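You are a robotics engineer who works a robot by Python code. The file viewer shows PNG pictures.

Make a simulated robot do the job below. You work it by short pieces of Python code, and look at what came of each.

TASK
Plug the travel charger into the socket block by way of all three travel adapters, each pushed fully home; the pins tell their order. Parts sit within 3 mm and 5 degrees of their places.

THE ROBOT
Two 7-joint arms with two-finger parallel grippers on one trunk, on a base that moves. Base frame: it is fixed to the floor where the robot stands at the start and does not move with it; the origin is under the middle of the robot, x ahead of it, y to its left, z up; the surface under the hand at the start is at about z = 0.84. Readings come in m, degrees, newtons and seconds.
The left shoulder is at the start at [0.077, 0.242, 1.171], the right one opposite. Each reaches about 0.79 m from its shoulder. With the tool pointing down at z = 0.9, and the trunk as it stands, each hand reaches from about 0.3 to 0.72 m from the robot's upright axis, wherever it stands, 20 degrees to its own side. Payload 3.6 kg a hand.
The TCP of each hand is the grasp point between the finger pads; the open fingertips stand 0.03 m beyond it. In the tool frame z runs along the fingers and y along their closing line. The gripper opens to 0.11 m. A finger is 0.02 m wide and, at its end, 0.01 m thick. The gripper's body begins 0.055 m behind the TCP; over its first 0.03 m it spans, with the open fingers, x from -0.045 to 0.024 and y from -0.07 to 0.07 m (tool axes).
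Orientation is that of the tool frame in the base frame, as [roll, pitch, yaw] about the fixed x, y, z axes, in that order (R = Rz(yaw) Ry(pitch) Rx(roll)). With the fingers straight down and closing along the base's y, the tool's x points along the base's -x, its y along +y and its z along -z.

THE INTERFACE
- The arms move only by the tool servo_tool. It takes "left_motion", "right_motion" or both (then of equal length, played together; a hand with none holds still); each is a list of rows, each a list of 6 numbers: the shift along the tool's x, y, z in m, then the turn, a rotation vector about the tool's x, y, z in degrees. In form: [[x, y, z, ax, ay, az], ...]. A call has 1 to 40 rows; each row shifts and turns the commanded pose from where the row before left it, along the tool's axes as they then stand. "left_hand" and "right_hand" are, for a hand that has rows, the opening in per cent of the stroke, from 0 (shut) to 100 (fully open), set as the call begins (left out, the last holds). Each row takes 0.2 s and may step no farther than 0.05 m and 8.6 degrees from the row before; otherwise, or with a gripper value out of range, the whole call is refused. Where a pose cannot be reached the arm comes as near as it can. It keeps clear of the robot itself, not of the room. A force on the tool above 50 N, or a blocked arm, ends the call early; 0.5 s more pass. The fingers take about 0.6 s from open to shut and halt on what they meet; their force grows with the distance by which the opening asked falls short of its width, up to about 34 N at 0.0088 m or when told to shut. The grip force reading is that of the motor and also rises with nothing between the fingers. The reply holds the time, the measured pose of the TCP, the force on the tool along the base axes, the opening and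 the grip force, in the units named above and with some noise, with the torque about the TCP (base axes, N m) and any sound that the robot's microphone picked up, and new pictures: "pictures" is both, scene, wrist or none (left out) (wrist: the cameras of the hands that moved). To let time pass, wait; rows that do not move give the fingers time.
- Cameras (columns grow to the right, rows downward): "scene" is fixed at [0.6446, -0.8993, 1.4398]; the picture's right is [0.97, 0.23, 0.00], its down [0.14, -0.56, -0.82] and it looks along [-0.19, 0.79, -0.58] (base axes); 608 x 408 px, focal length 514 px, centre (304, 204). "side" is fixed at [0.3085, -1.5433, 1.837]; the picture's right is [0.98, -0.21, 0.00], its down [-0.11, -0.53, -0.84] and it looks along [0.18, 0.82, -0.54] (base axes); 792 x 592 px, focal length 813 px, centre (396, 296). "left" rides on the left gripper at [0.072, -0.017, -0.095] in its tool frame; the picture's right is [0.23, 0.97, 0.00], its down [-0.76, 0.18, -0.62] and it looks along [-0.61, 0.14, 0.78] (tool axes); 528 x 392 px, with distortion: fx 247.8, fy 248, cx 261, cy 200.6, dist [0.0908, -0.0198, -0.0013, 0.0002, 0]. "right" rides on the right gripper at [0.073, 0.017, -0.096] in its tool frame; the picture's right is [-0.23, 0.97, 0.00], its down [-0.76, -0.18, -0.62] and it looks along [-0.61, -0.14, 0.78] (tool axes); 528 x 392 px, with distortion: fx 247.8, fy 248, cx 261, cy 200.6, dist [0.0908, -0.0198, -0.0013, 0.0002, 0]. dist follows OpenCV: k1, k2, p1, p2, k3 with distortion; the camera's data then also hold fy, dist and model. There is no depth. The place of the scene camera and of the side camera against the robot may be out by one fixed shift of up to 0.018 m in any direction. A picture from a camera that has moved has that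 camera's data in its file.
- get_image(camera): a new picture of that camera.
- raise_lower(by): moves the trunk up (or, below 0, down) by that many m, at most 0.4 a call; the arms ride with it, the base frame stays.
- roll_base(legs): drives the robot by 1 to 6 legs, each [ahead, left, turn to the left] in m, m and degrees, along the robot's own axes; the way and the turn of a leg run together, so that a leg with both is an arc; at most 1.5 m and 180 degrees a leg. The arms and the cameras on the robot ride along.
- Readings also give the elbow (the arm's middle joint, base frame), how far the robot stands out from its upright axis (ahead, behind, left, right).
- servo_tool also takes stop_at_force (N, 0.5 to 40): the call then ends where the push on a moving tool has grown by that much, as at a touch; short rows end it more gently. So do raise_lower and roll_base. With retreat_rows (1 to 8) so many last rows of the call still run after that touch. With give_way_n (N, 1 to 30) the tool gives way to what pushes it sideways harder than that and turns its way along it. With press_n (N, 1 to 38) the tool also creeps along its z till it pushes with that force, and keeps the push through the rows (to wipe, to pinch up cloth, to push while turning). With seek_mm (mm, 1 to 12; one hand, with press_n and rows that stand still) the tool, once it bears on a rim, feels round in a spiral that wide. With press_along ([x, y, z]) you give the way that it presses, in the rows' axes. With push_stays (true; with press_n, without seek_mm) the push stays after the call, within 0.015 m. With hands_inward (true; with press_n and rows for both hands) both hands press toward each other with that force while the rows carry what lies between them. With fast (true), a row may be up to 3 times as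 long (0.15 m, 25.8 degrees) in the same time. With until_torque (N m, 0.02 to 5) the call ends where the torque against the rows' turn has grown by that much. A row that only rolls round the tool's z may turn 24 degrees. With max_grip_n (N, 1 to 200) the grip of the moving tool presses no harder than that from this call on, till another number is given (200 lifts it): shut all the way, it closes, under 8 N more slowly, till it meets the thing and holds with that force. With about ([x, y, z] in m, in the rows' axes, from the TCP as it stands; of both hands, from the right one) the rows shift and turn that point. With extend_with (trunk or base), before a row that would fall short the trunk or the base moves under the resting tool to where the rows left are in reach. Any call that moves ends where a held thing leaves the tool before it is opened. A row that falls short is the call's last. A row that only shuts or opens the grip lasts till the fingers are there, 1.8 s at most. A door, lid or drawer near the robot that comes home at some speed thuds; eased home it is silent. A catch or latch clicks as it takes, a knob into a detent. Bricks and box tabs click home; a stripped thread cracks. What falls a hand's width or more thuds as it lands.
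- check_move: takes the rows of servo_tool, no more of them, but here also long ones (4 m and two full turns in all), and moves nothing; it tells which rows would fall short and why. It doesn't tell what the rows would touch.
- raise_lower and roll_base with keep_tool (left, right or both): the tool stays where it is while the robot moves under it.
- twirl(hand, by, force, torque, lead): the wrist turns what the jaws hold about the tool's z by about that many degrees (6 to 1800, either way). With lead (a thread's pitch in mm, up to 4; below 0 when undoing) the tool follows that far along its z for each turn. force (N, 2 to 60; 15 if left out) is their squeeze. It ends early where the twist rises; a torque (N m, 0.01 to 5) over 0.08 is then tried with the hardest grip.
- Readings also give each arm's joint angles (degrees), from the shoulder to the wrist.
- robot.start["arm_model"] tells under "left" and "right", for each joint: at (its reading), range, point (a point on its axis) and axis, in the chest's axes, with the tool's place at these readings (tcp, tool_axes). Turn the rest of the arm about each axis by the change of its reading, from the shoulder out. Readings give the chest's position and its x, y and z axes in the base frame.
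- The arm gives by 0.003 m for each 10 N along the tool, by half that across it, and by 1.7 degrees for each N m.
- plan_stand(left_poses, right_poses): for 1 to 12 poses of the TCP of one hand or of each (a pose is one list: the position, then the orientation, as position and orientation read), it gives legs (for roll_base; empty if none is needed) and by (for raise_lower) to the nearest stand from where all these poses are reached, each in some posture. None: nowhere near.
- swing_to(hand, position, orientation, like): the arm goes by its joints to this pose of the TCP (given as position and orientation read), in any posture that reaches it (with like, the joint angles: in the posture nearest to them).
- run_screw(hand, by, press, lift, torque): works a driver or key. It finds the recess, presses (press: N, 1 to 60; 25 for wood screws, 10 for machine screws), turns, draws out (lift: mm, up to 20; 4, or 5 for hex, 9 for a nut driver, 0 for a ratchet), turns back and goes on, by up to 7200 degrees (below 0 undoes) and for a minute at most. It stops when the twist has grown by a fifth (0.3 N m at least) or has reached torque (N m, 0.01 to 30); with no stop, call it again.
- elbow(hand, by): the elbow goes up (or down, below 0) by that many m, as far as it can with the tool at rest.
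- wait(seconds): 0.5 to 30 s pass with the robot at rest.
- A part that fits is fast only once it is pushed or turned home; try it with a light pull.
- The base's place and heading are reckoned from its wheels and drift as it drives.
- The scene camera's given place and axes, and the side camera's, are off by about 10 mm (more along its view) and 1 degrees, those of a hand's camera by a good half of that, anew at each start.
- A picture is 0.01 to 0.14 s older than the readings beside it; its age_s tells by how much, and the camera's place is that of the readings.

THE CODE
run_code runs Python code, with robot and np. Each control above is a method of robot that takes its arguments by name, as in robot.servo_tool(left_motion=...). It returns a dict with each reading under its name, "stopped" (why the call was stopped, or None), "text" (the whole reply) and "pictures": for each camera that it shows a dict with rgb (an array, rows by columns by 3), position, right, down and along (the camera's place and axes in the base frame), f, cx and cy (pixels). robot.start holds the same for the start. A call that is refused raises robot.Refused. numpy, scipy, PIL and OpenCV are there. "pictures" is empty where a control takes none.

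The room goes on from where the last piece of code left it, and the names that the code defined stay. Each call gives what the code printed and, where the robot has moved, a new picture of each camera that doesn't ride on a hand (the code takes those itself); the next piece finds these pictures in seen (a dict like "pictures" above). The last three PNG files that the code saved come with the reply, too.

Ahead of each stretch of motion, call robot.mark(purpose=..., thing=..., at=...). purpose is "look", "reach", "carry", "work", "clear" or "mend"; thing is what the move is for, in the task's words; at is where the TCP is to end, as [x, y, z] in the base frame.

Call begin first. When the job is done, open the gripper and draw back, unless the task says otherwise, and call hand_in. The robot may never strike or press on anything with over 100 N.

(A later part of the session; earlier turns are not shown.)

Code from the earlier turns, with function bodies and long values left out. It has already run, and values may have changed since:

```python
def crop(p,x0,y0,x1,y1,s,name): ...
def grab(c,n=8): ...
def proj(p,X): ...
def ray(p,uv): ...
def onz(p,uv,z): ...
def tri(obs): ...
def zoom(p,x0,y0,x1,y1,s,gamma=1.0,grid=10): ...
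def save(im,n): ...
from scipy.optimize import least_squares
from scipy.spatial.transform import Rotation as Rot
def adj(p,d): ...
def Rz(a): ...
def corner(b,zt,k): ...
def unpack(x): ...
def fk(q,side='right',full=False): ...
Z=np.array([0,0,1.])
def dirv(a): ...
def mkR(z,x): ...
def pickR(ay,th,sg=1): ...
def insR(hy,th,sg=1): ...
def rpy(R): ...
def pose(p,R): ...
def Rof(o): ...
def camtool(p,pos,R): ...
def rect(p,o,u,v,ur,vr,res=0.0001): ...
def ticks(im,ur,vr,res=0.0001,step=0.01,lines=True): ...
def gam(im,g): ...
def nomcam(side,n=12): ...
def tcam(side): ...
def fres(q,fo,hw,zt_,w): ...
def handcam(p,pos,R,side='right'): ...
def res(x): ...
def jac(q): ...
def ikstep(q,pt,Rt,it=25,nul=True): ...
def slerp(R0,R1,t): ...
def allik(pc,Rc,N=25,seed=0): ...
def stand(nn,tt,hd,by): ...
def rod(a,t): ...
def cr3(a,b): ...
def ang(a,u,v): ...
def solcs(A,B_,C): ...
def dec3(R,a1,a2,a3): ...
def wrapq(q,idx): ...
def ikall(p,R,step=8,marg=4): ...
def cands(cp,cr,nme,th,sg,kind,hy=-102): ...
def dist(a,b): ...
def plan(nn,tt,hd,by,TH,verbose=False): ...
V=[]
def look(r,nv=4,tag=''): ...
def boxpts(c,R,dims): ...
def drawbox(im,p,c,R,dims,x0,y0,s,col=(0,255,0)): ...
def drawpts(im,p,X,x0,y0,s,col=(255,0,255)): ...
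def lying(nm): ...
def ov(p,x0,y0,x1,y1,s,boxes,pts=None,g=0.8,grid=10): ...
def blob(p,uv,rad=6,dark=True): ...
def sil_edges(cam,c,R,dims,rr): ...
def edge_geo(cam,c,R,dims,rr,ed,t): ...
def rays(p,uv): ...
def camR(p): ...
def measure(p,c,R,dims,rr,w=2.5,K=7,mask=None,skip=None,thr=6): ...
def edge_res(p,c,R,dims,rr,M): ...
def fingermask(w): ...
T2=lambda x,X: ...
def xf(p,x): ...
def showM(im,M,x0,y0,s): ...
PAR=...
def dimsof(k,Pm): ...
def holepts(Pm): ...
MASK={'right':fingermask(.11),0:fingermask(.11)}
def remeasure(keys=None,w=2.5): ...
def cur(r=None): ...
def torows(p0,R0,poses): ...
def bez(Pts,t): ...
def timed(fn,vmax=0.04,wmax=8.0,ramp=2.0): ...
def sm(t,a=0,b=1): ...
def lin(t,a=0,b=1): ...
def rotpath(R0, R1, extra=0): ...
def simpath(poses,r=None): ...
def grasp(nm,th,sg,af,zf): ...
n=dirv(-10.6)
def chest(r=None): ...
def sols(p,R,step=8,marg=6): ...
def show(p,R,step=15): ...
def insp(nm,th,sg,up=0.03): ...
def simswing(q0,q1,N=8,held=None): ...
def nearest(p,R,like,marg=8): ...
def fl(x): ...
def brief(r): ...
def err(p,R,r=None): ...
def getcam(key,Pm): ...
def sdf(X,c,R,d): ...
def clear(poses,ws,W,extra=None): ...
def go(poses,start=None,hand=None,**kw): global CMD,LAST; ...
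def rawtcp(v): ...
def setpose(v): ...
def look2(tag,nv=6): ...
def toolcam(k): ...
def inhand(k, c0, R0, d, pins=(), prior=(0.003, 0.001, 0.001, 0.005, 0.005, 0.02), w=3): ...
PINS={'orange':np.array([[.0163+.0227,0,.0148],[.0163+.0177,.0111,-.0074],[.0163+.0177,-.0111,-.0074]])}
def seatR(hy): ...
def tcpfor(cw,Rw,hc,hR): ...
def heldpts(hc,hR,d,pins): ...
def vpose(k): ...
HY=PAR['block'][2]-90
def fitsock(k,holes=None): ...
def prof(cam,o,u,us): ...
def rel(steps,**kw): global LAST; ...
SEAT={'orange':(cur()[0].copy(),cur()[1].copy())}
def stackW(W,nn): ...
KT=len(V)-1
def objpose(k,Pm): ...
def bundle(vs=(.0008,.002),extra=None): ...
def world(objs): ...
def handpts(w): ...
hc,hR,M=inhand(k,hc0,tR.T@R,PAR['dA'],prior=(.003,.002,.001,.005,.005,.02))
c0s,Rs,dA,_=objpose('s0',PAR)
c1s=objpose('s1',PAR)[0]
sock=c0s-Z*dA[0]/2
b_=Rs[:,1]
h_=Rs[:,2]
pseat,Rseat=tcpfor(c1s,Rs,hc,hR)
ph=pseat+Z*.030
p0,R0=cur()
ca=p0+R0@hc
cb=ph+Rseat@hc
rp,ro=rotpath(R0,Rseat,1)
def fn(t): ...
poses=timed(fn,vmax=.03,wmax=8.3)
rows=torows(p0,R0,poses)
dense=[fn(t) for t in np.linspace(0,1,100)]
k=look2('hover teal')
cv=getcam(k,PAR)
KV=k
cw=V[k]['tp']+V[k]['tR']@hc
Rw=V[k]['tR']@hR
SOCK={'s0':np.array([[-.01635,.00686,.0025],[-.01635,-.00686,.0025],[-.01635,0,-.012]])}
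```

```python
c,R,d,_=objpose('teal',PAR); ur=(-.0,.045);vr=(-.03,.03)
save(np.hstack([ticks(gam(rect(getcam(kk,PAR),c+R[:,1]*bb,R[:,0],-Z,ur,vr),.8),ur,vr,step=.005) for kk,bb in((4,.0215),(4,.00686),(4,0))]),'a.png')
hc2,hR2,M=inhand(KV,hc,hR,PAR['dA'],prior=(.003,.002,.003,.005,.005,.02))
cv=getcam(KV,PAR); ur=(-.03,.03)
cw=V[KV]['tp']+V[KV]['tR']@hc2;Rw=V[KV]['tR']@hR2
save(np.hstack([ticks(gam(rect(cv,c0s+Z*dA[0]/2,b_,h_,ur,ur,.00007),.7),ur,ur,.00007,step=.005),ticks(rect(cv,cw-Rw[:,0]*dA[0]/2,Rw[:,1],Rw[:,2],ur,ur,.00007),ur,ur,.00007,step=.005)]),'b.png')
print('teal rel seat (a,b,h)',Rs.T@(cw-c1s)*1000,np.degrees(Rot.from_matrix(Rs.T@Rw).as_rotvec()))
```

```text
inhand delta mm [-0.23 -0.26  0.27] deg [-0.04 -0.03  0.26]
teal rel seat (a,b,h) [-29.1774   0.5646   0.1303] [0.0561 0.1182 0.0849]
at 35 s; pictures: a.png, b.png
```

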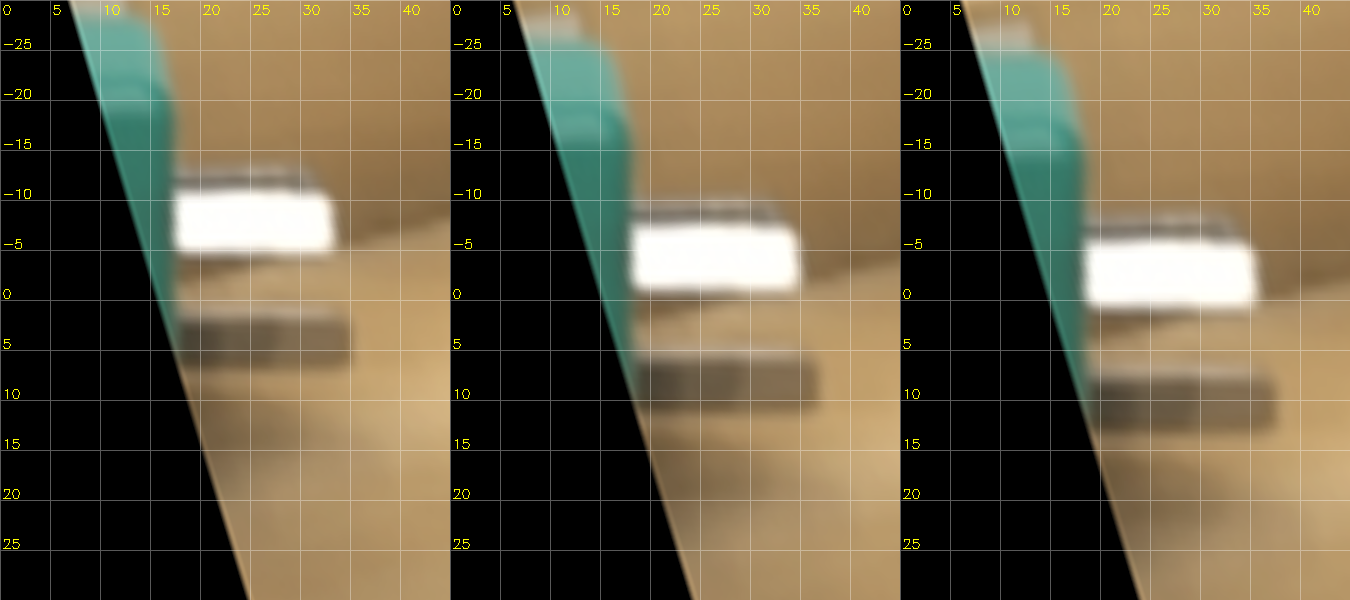

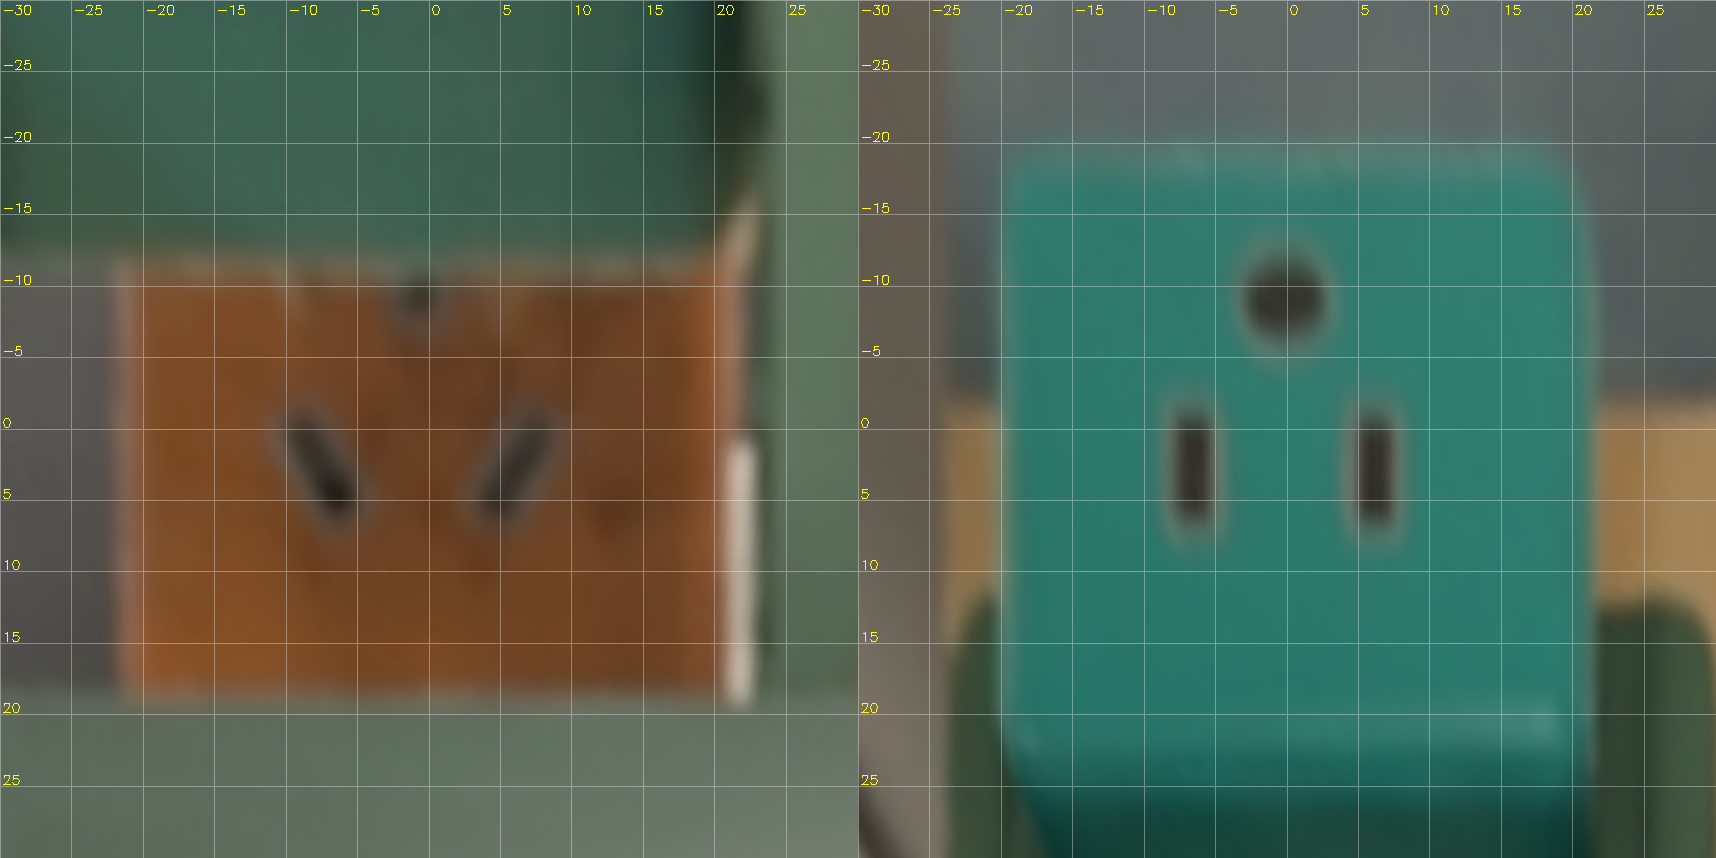

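```python
def freefit(keys,c,R,d,prior=(.003,.003,.003,.03,.03,.03),Ms=None):
    po=lambda x:(c+R@x[:3],R@Rot.from_rotvec(x[3:]).as_matrix()); x=np.zeros(6); cs=[getcam(k,PAR) if not isinstance(k,dict) else k for k in keys]
    for it in range(2):
        Ms=[measure(cm,*po(x),d[:3],d[3],w=2,K=11,mask=None if isinstance(k,dict) else MASK.get(k)) for cm,k in zip(cs,keys)]
        f=lambda x:np.concatenate([np.sign(e)*np.sqrt(np.log1p((e/.4)**2))*.7 for cm,M in zip(cs,Ms) for e in edge_res(cm,*po(x),d[:3],d[3],M)]+[x/prior])
        s=least_squares(f,x,x_scale=[.001]*3+[.01]*3);x=s.x
    print('offset (a,b,h) mm',np.round(x[:3]*1000,2),'deg',np.round(np.degrees(x[3:]),2),'sd',np.round(np.sqrt(np.diag(np.linalg.inv(s.jac.T@s.jac)))*1000,2)); return po(x)
freefit(['scene3','side3',KT],c0s,Rs,PAR['dA'],prior=(.0004,.003,.003,.03,.003,.003))
ur=(-.035,.035)
save(np.hstack([ticks(rect(getcam(cc,PAR),sock,b_,h_,ur,ur),ur,ur,step=.005) for cc in('scene3','side3')]),'c.png')
```

```text
offset (a,b,h) mm [-0.1   0.01 -0.01] deg [0.36 0.05 0.01] sd [0.18 0.15 0.17 8.37 2.95 2.93]
at 35 s; pictures: c.png
```

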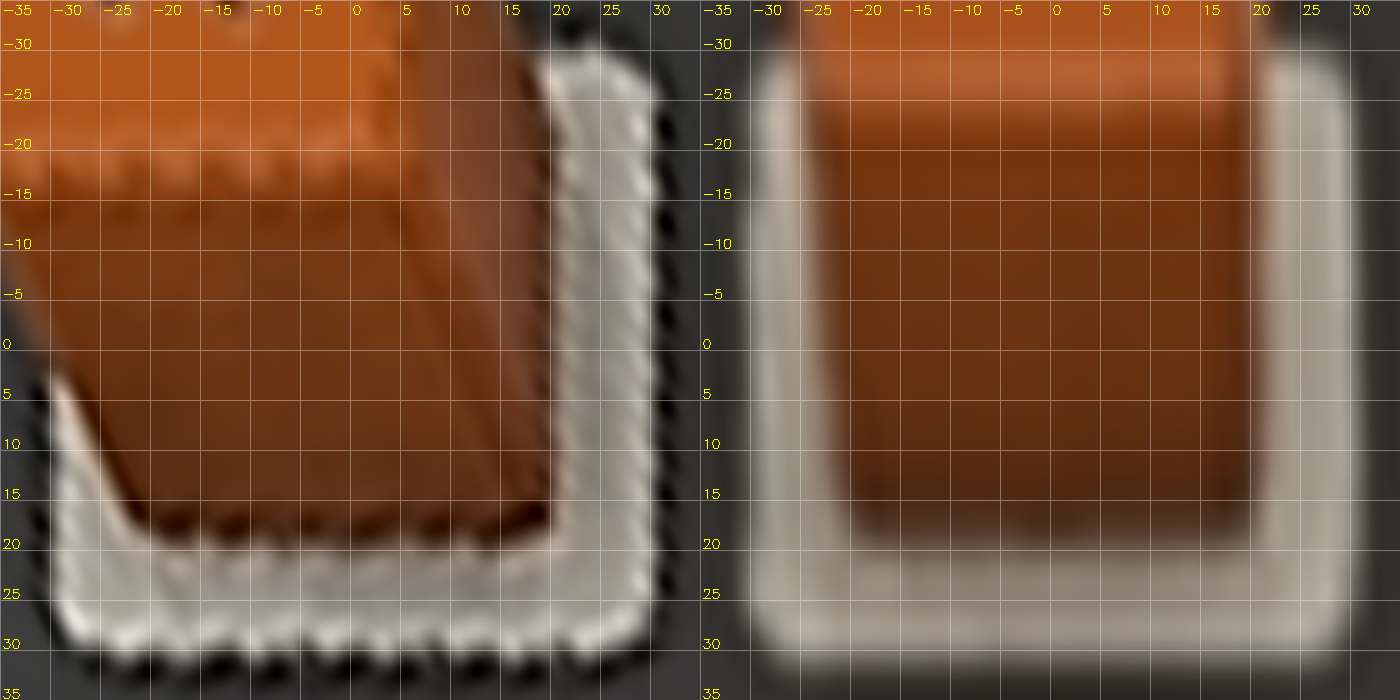

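```python
robot.mark(purpose='work',thing='push the teal travel adapter into the orange adapter',at=fl(pseat))
rel([-h_*.0007-b_*.00105-Z*.002,-Z*.003]+[-Z*.002]*7,stop_at_force=6)
print('height above seat mm',(cur()[0]-pseat)*1000)
k=look2('teal in'); cv=getcam(k,PAR)
save(ov(cv,150,90,370,270,6,[],list(c0s+SOCK['s0']@Rs.T)),'a.png')
```

```text
t 37.3 stop None pos [0.5057, -0.2127, 0.9559] ori [178.8, -86.5, 80.4] F [1.3, 0.0, 3.4] T [0.09, -0.06, -0.06] w 0.043 g 33.8
q [123.0, 46.7, 136.6, 116.5, 22.8, 140.2, 112.5] elb [0.5264, -0.2915, 1.2303] chest [0.0688, -0.0308, 1.1729] [0.0191, -0.0672, 36.7]
>> right joints allow a turn about the tool's z of: [80.0, -320.0]
moved mm [ -0.8  -1.  -19.2]
height above seat mm [-0.852  -0.3486  9.7935]
at 37 s; pictures: scene, side, a.png
```

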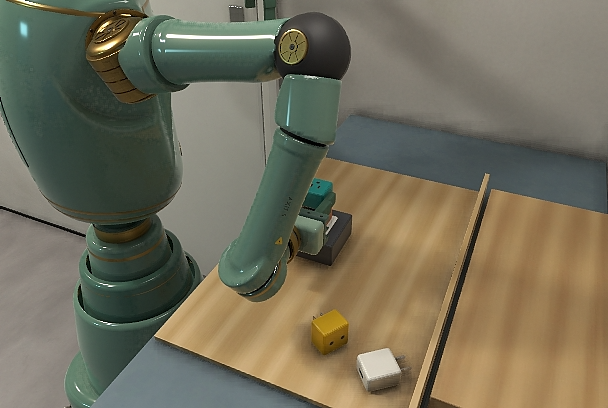

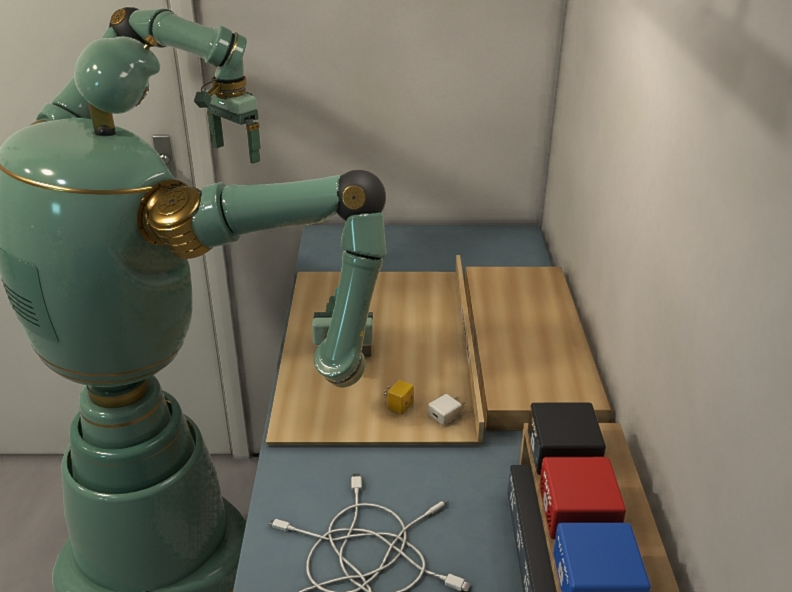

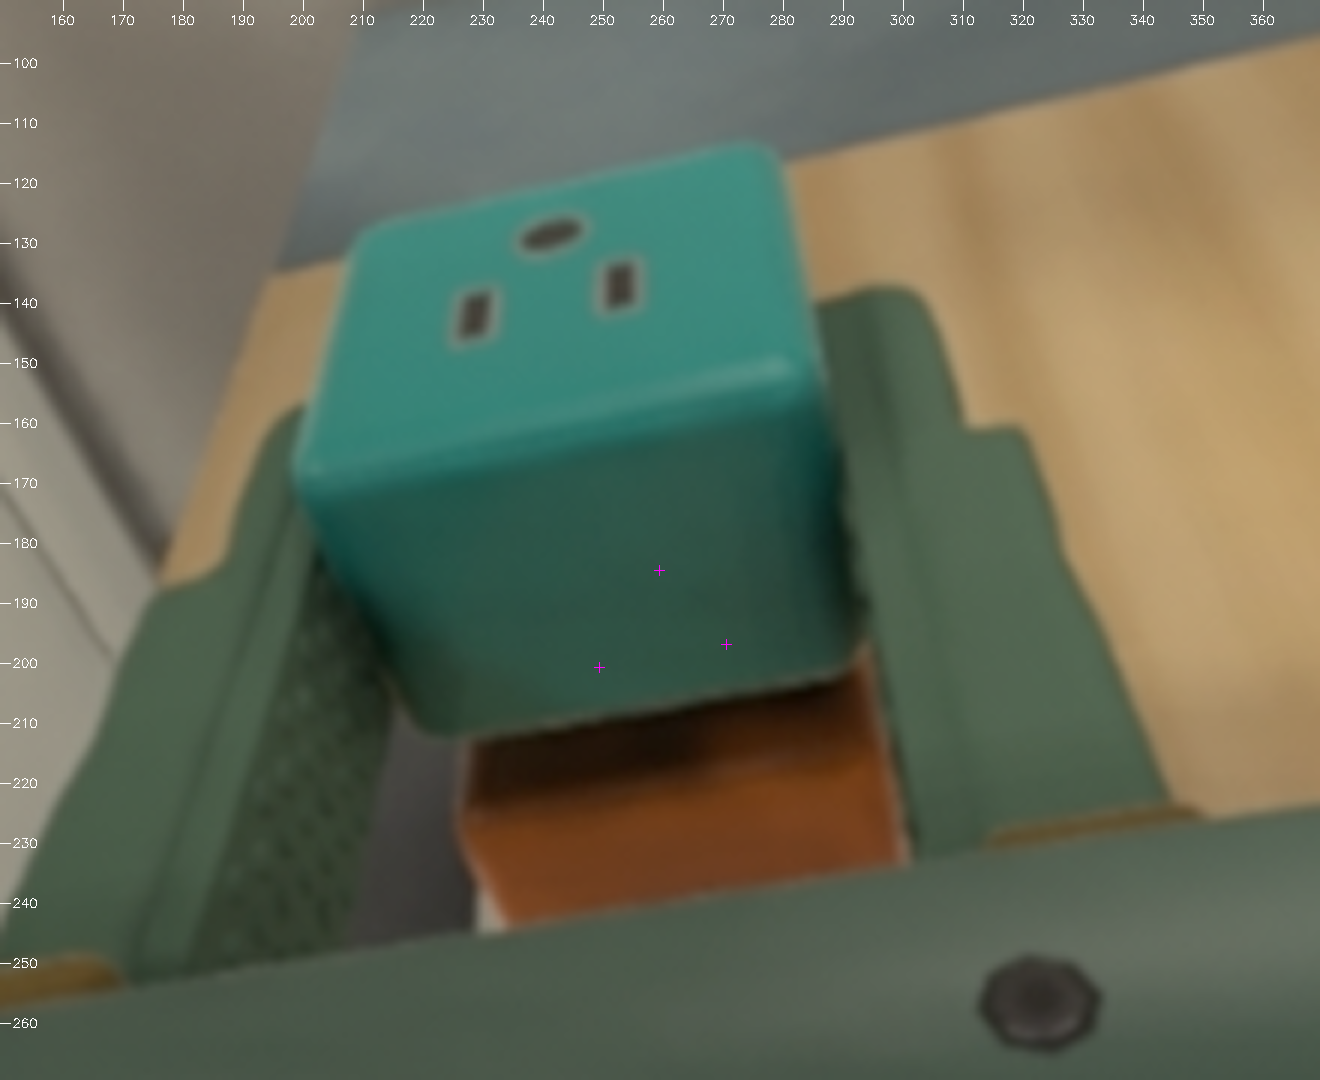

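```python
rel([-Z*.003]*2+[-Z*.0015]*7,stop_at_force=18)
print('height above seat mm',(cur()[0]-pseat)*1000)
k=look2('teal home'); cv=getcam(k,PAR)
save(ov(cv,150,90,370,270,6,[],None),'a.png')
```

```text
t 39.4 stop stopped in row 8 (right hand): the force on the tool changed by as much as was asked; the commanded pose now lies on the row's line, as far along as the tool got pos [0.506, -0.2119, 0.947] ori [178.3, -86.7, 81.0] F [-1.2, -1.2, 2.1] T [0.06, 0.0, -0.01] w 0.043 g 34.3
q [120.8, 47.3, 138.6, 115.2, 23.5, 140.1, 112.4] elb [0.5252, -0.2953, 1.2208] chest [0.0683, -0.0308, 1.1727] [0.0191, -0.0671, 36.7]
>> right joints allow a turn about the tool's z of: [80.0, -320.0]
>> heard: snap
>> stopped in row 8 (right hand): the force on the tool changed by as much as was asked; the commanded pose now lies on the row's line, as far along as the tool got
moved mm [ 0.3  0.8 -8.9]
height above seat mm [-0.552   0.4514  0.8935]
at 39 s; pictures: scene, side, a.png
```

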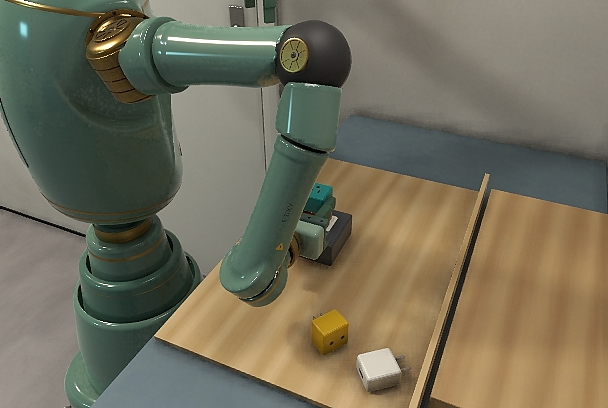

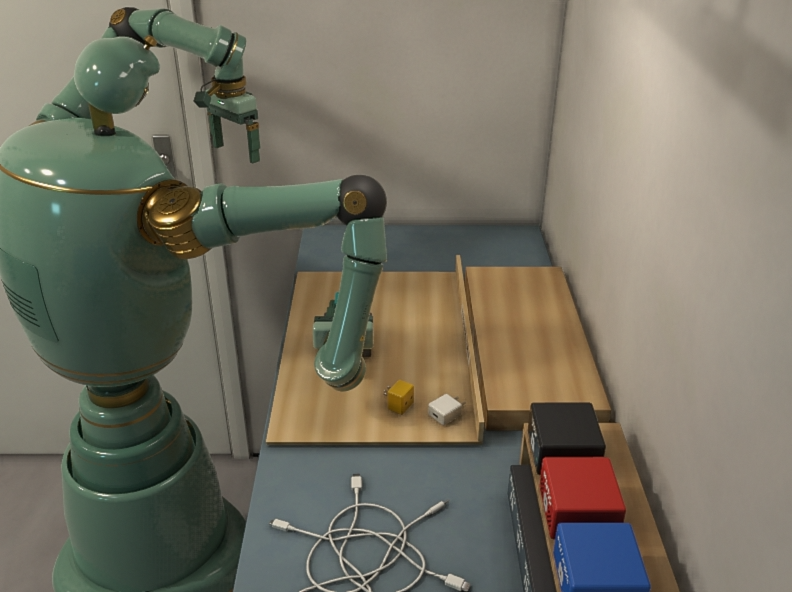

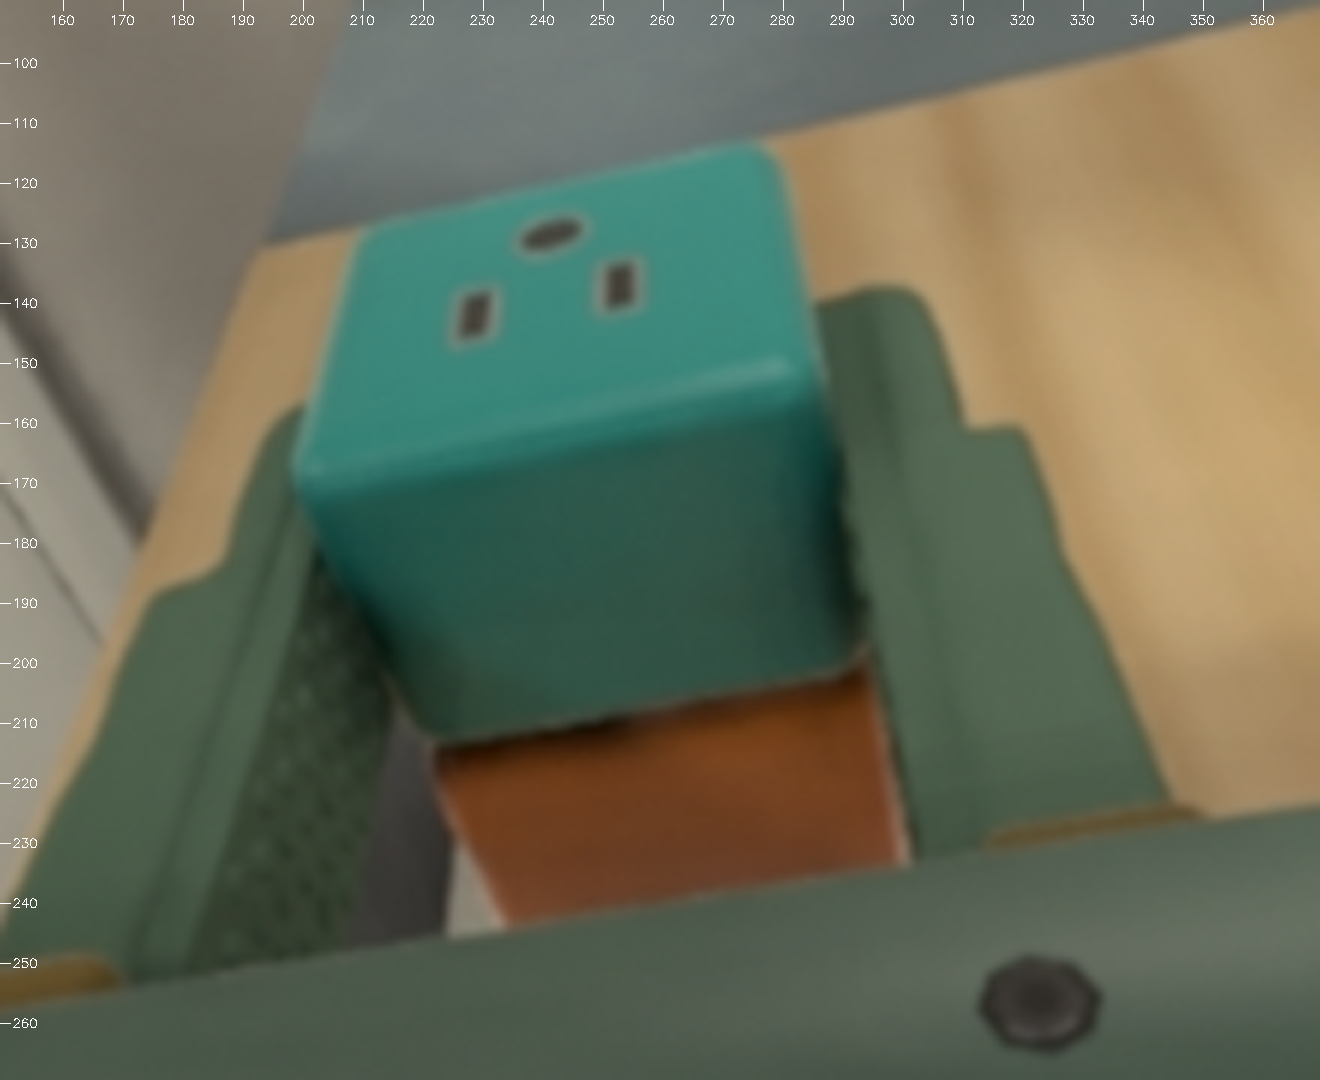

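```python
SEAT['teal']=(cur()[0].copy(),cur()[1].copy()); HT=(hc2.copy(),hR2.copy())
print('teal centre by hand',Rs.T@(cur()[0]+cur()[1]@hc2-c1s)*1000)
THY=32
pg,Rg=grasp('yellow',THY,1,0.0035,-0.010); pre=pg-0.055*Rg[:,2]
p0,R0=cur(); back=Z*.02-R0[:,2]*.04; p1=p0+back
rp,ro=rotpath(R0,Rg); print(ro)
def mkreach(p1,R0,ex=0):
    rp,ro=rotpath(R0,Rg,ex)
    def fn(t):
        R=rp(lin(t,0,.9),lin(t,0.03,.9)); tip0=p1+.03*R0[:,2]; tip1=pre+.03*Rg[:,2]
        return bez([tip0,tip0-R0[:,2]*.04+Z*.01,tip1-Rg[:,2]*.05,tip1],t)-.03*R[:,2],R
    return fn
for ex in(0,1,-1):
    if abs(ro+360*ex)>260: continue
    fn=mkreach(p1,R0,ex); poses=[(p0+back*f,R0) for f in(.5,1)]+timed(fn,vmax=.035,wmax=8.2); rows=torows(p0,R0,poses); print('ex',ex,len(rows))
    clear([fn(t) for t in np.linspace(0,1,80)],.066,world(['block','yellow','charger','s0','s1'])); simpath(poses); print(robot.check_move(right_motion=rows)['text'])
clear([(pg,Rg)],.066,world(['block','yellow','charger','s0','s1']))
R=insR(HY,THY,1); show(objpose('s2',PAR)[0]+Z*.03-.02*R[:,2],R)
```

```text
teal centre by hand [-1.3063 -0.8833 -0.053 ]
-34.85321167084917
ex 0 14
{('fing', 'yellow'): (21.6, 79), ('fing', 'charger'): (37.8, 79), ('fing', 's0'): (30.4, 0), ('fing', 's1'): (15.7, 0)}
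2 [137.  54. 126. 114.  20. 131. 124.] 0.0 [ 0.5  -0.34  1.26]
5 [138.  46. 116. 104.  16. 128. 125.] 0.0 [ 0.5  -0.31  1.28]
8 [130.  45. 113.  81.  11. 127. 126.] 0.0 [ 0.51 -0.3   1.26]
11 [117.  45. 114.  64.  11. 122. 123.] 0.0 [ 0.53 -0.29  1.22]
13 [110.  42. 113.  63.  16. 120. 121.] 0.0 [ 0.53 -0.27  1.2 ]
every row is in reach
{('fing', 'yellow'): (11.6, 0), ('fing', 'charger'): (36.5, 0), ('fing', 'board'): (6.7, 0)}
   [131.  16. 112. 132.  33. 133. -51.] [ 0.5  -0.15  1.32] n=0.52
   [144.  21. 115. 132.  41. 112. -36.] [ 0.48 -0.2   1.36] n=0.51
   [157.  27. 117. 132.  44.  93. -24.] [ 0.45 -0.25  1.39] n=0.49
   [ 22. 136. -68. 132.  29.  48.  18.] [ 0.34 -0.42  1.37] n=0.42
   [ 40. 131. -74. 132.  11.  40.  40.] [ 0.31 -0.47  1.33] n=0.39
   [ 60. 129. -83. 132. -15.  37.  66.] [ 0.28 -0.5   1.28] n=0.37
   [ 81. 128. -92. 132. -41.  42.  89.] [ 0.25 -0.52  1.22] n=0.35
   [ 102.  130. -102.  132.  -62.   53.  103.] [ 0.24 -0.53  1.16] n=0.33
   [ 121.  133. -109.  132.  -78.   67.  109.] [ 0.23 -0.52  1.09] n=0.32
   [-59.  47.  71. 132. -78.  67. 109.] [ 0.23 -0.52  1.09] n=0.32
   [ 138.  138. -114.  132.  -92.   83.  110.] [ 0.24 -0.49  1.02] n=0.32
   [-42.  42.  66. 132. -92.  83. 110.] [ 0.24 -0.49  1.02] n=0.32
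   [ -26.   36.   64.  132. -105.  100.  108.] [ 0.25 -0.45  0.97] n=0.33
   [ -12.   30.   63.  132. -120.  119.  102.] [ 0.27 -0.4   0.93] n=0.34
at 39 s; pictures: scene, side
```

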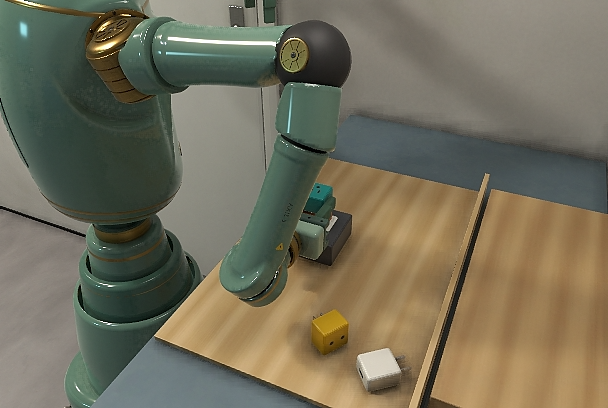

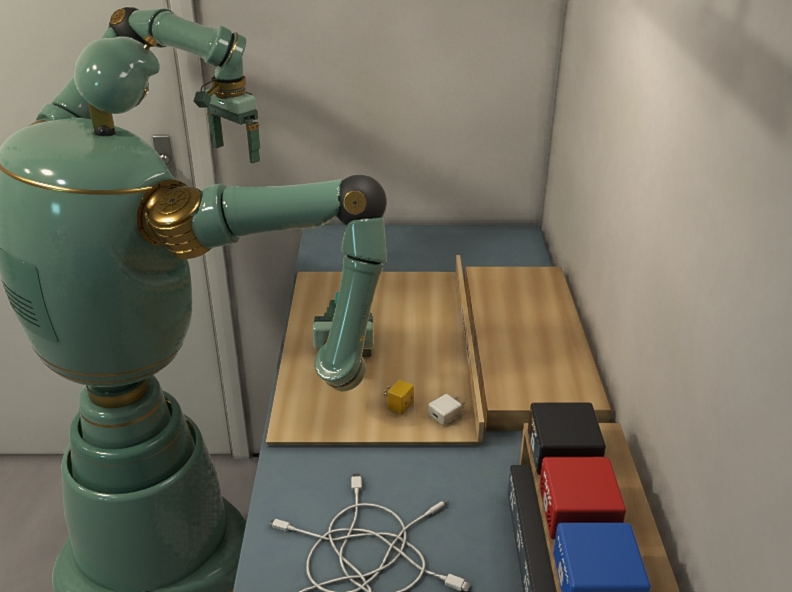

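```python
print([np.round(onz(getcam('side',PAR),(532,403),z),3) for z in(.92,.96,1.0,1.05)], 'wrist',pre-.19*Rg[:,2],pg-.19*Rg[:,2])
robot.mark(purpose='clear',thing='teal travel adapter',at=fl(p1))
go([(p0+back*f,R0) for f in(0,.15,.55,1)],hand=60)
k=look2('clear teal'); KC=k
p1,R1=cur(); fn=mkreach(p1,R1); poses=timed(fn,vmax=.035,wmax=8); rows=torows(p1,R1,poses); ck=robot.check_move(right_motion=rows)['text']; print(ck)
if 'every row' in ck:
    robot.mark(purpose='reach',thing='yellow travel adapter',at=fl(pg))
    go(poses)
    KY=look2('pre yellow'); cv=getcam(KY,PAR)
    save(ov(cv,0,0,528,300,3,[objpose(o,PAR)[:3] for o in('yellow','charger','block','s0','s1')],grid=50),'a.png')
    save(ov(getcam(KC,PAR),150,60,370,260,5,[objpose(o,PAR)[:3] for o in('s0','s1')]),'b.png')
```

```text
[array([ 0.788, -0.513,  0.92 ]), array([ 0.769, -0.558,  0.96 ]), array([ 0.749, -0.603,  1.   ]), array([ 0.725, -0.658,  1.05 ])] wrist [ 0.6829 -0.4987  1.0977] [ 0.6617 -0.4788  1.0511]
t 41.1 stop None pos [0.4973, -0.2516, 0.969] ori [179.5, -86.5, 79.6] F [0.9, 0.3, 0.1] T [0.01, 0.0, -0.02] w 0.0661 g 0.0
q [128.5, 51.2, 128.9, 114.2, 15.0, 142.3, 112.2] elb [0.513, -0.321, 1.2427] chest [0.0689, -0.0306, 1.1728] [0.0191, -0.0671, 36.7]
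>> right joints allow a turn about the tool's z of: [80.0, -320.0]
pose err mm [-1.3 -0.5 -0.3] deg [-0.19  0.1  -0.2 ]
every row is in reach
t 44.1 stop None pos [0.6108, -0.4307, 0.9363] ori [-179.9, -32.0, 136.9] F [0.8, 0.0, 0.7] T [-0.01, -0.02, -0.01] w 0.0661 g 0.0
q [107.6, 41.4, 110.5, 63.0, 17.1, 124.9, 116.8] elb [0.5393, -0.2663, 1.1897] chest [0.0692, -0.0304, 1.1694] [0.0191, -0.0672, 36.7]
>> right joints allow a turn about the tool's z of: [90.0, -340.0]
pose err mm [ 1.2 -0.9 -0.3] deg [-0.06  0.06  0.16]
at 44 s; pictures: scene, side, a.png, b.png
```

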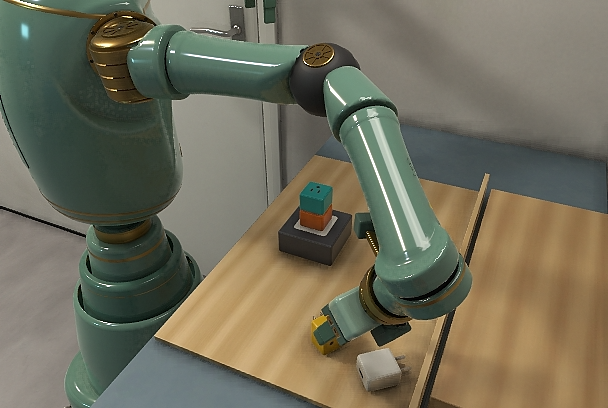

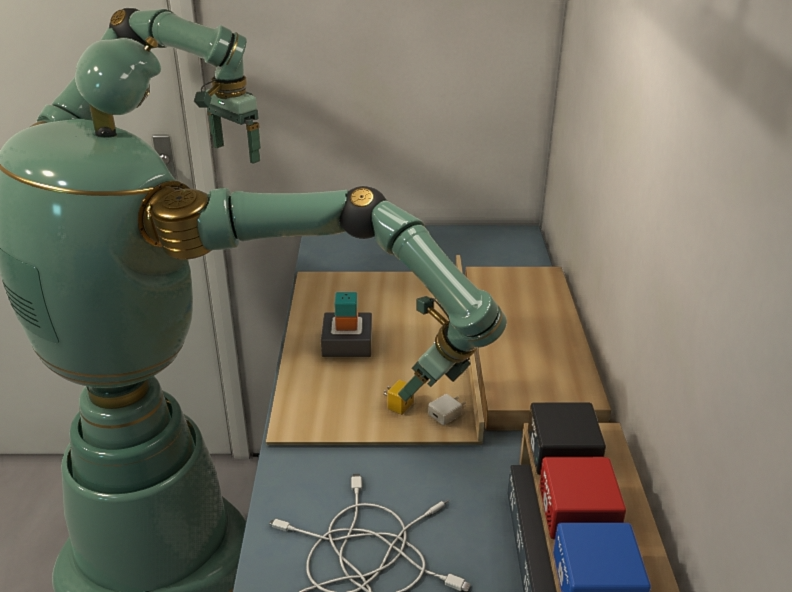

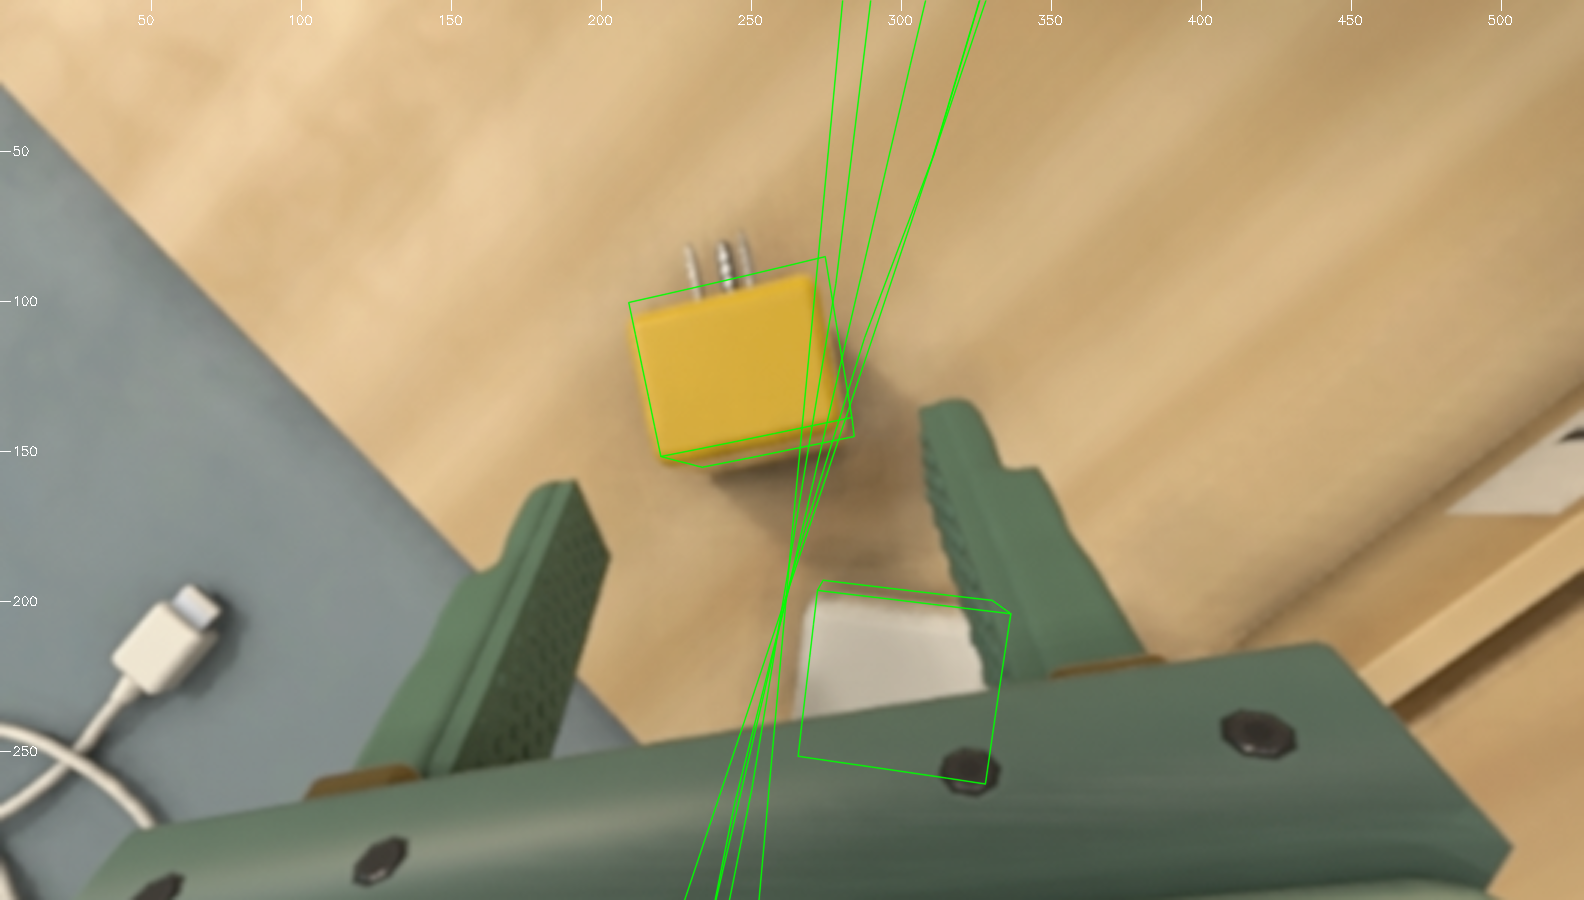

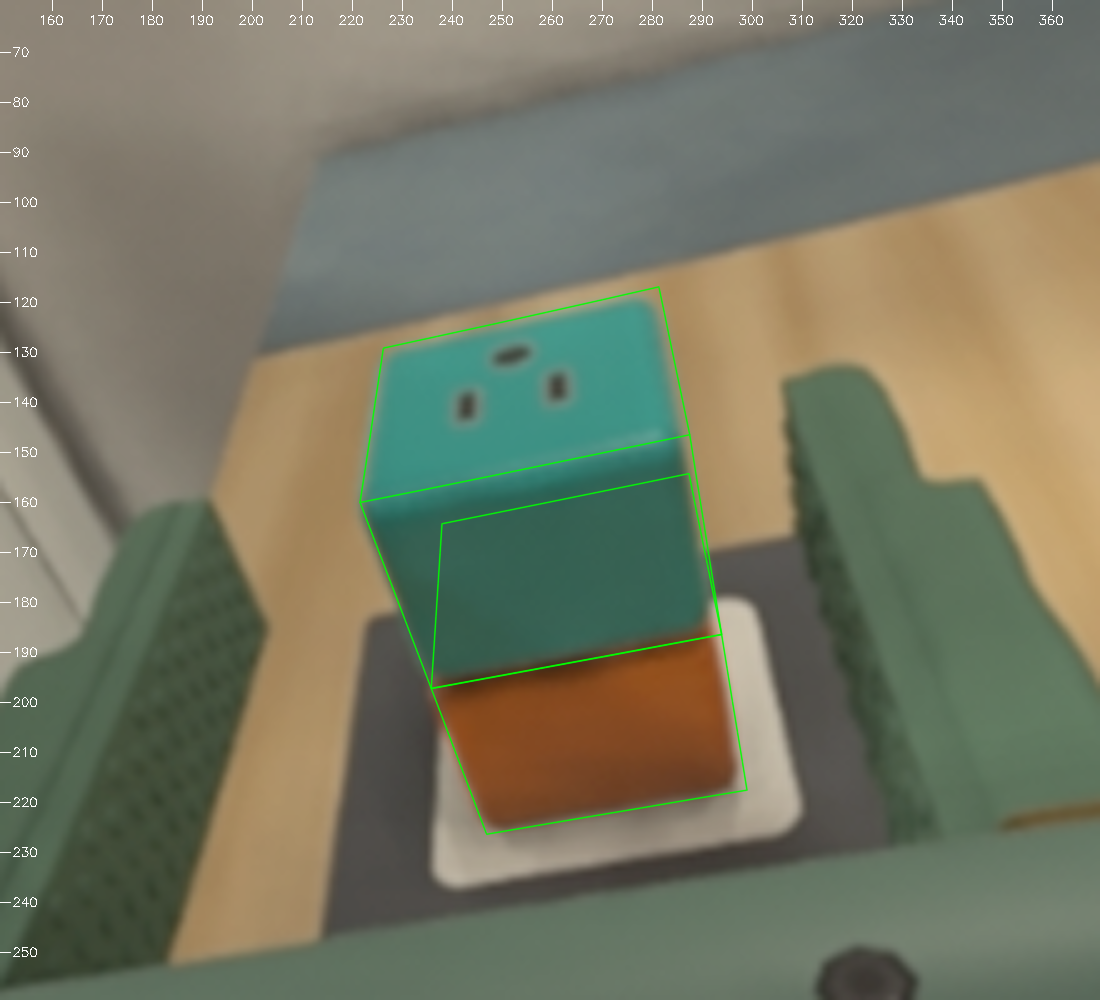

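```python
def localfit(k,nm,mask,d=None,w=6,prior=(.005,.005,.002,.002,.002,.03)):
    c,R,dd,rr=objpose(nm,PAR); cm=getcam(k,PAR); x=np.zeros(6); po=lambda x:(c+R@x[:3],R@Rot.from_rotvec(x[3:]).as_matrix())
    for ww in(w,3,2):
        M=measure(cm,*po(x),dd,rr,w=ww,K=11,mask=mask)
        M=[m_ for m_ in M if not(m_[0][3]==2 and m_[0][4]==-1)]
        f=lambda x:np.concatenate([np.sign(e)*np.sqrt(np.log1p((e/.5)**2))*.7 for e in edge_res(cm,*po(x),dd,rr,M)]+[x/prior])
        x=least_squares(f,x,x_scale=[.001]*3+[.01]*3).x
    print(nm,'offset (a,b,up) mm',np.round(x[:3]*1000,2),'deg',np.round(np.degrees(x[3:]),2)); return po(x)+(M,)
cy,Ry,M=localfit(KY,'yellow',fingermask(.066))
im=ov(getcam(KY,PAR),190,60,310,180,8,[(cy,Ry,dA)]); showM(im,M,190,60,8); save(im,'a.png')
yaw=np.degrees(np.arctan2(Ry[1,0],Ry[0,0])); Rg=pickR(yaw,THY,1); pg=cy+.0035*Ry[:,0]-.010*Z-.0295*Rg[:,2]
tp,tR=vpose(KY); rp,ro=rotpath(tR,Rg); print(pg-tp,ro)
if np.linalg.norm(cy-objpose('yellow',PAR)[0])<.007:
    poses=timed(lambda t:(bez([tp,pg-.03*Rg[:,2],pg],t),rp(lin(t,0,.5))),vmax=.014,wmax=4)
    go(poses,start=(tp,tR))
    k=look2('at yellow'); KY2=k
    cy2,Ry2,M=localfit(k,'yellow',fingermask(.2)); tp,tR=vpose(k); print('tip rel part',Ry2.T@(tp+.029*tR[:,2]-cy2)*1000)
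    im=ov(getcam(k,PAR),150,60,350,250,5,[(cy2,Ry2,dA)]); showM(im,M,150,60,5); save(im,'b.png')
```

```text
yellow offset (a,b,up) mm [-1.17  2.63 -1.91] deg [-0.   -0.    0.33]
[-0.024   0.0183 -0.0497] -0.210950119798246
t 46.0 stop None pos [0.586, -0.4115, 0.8871] ori [-179.9, -32.0, 136.9] F [0.0, -0.4, -1.3] T [0.04, 0.01, -0.03] w 0.0661 g 0.0
q [100.7, 37.3, 115.3, 71.3, 27.2, 116.3, 117.2] elb [0.5405, -0.2421, 1.1597] chest [0.0676, -0.0305, 1.1726] [0.0191, -0.0672, 36.7]
>> right joints allow a turn about the tool's z of: [90.0, -350.0]
pose err mm [-1.2  0.8 -0.5] deg [-0.06  0.06 -0.16]
yellow offset (a,b,up) mm [-1.04  2.   -1.75] deg [-0.01 -0.    0.45]
tip rel part [  3.9364   0.6946 -10.3486]
at 46 s; pictures: scene, side, a.png, b.png
```

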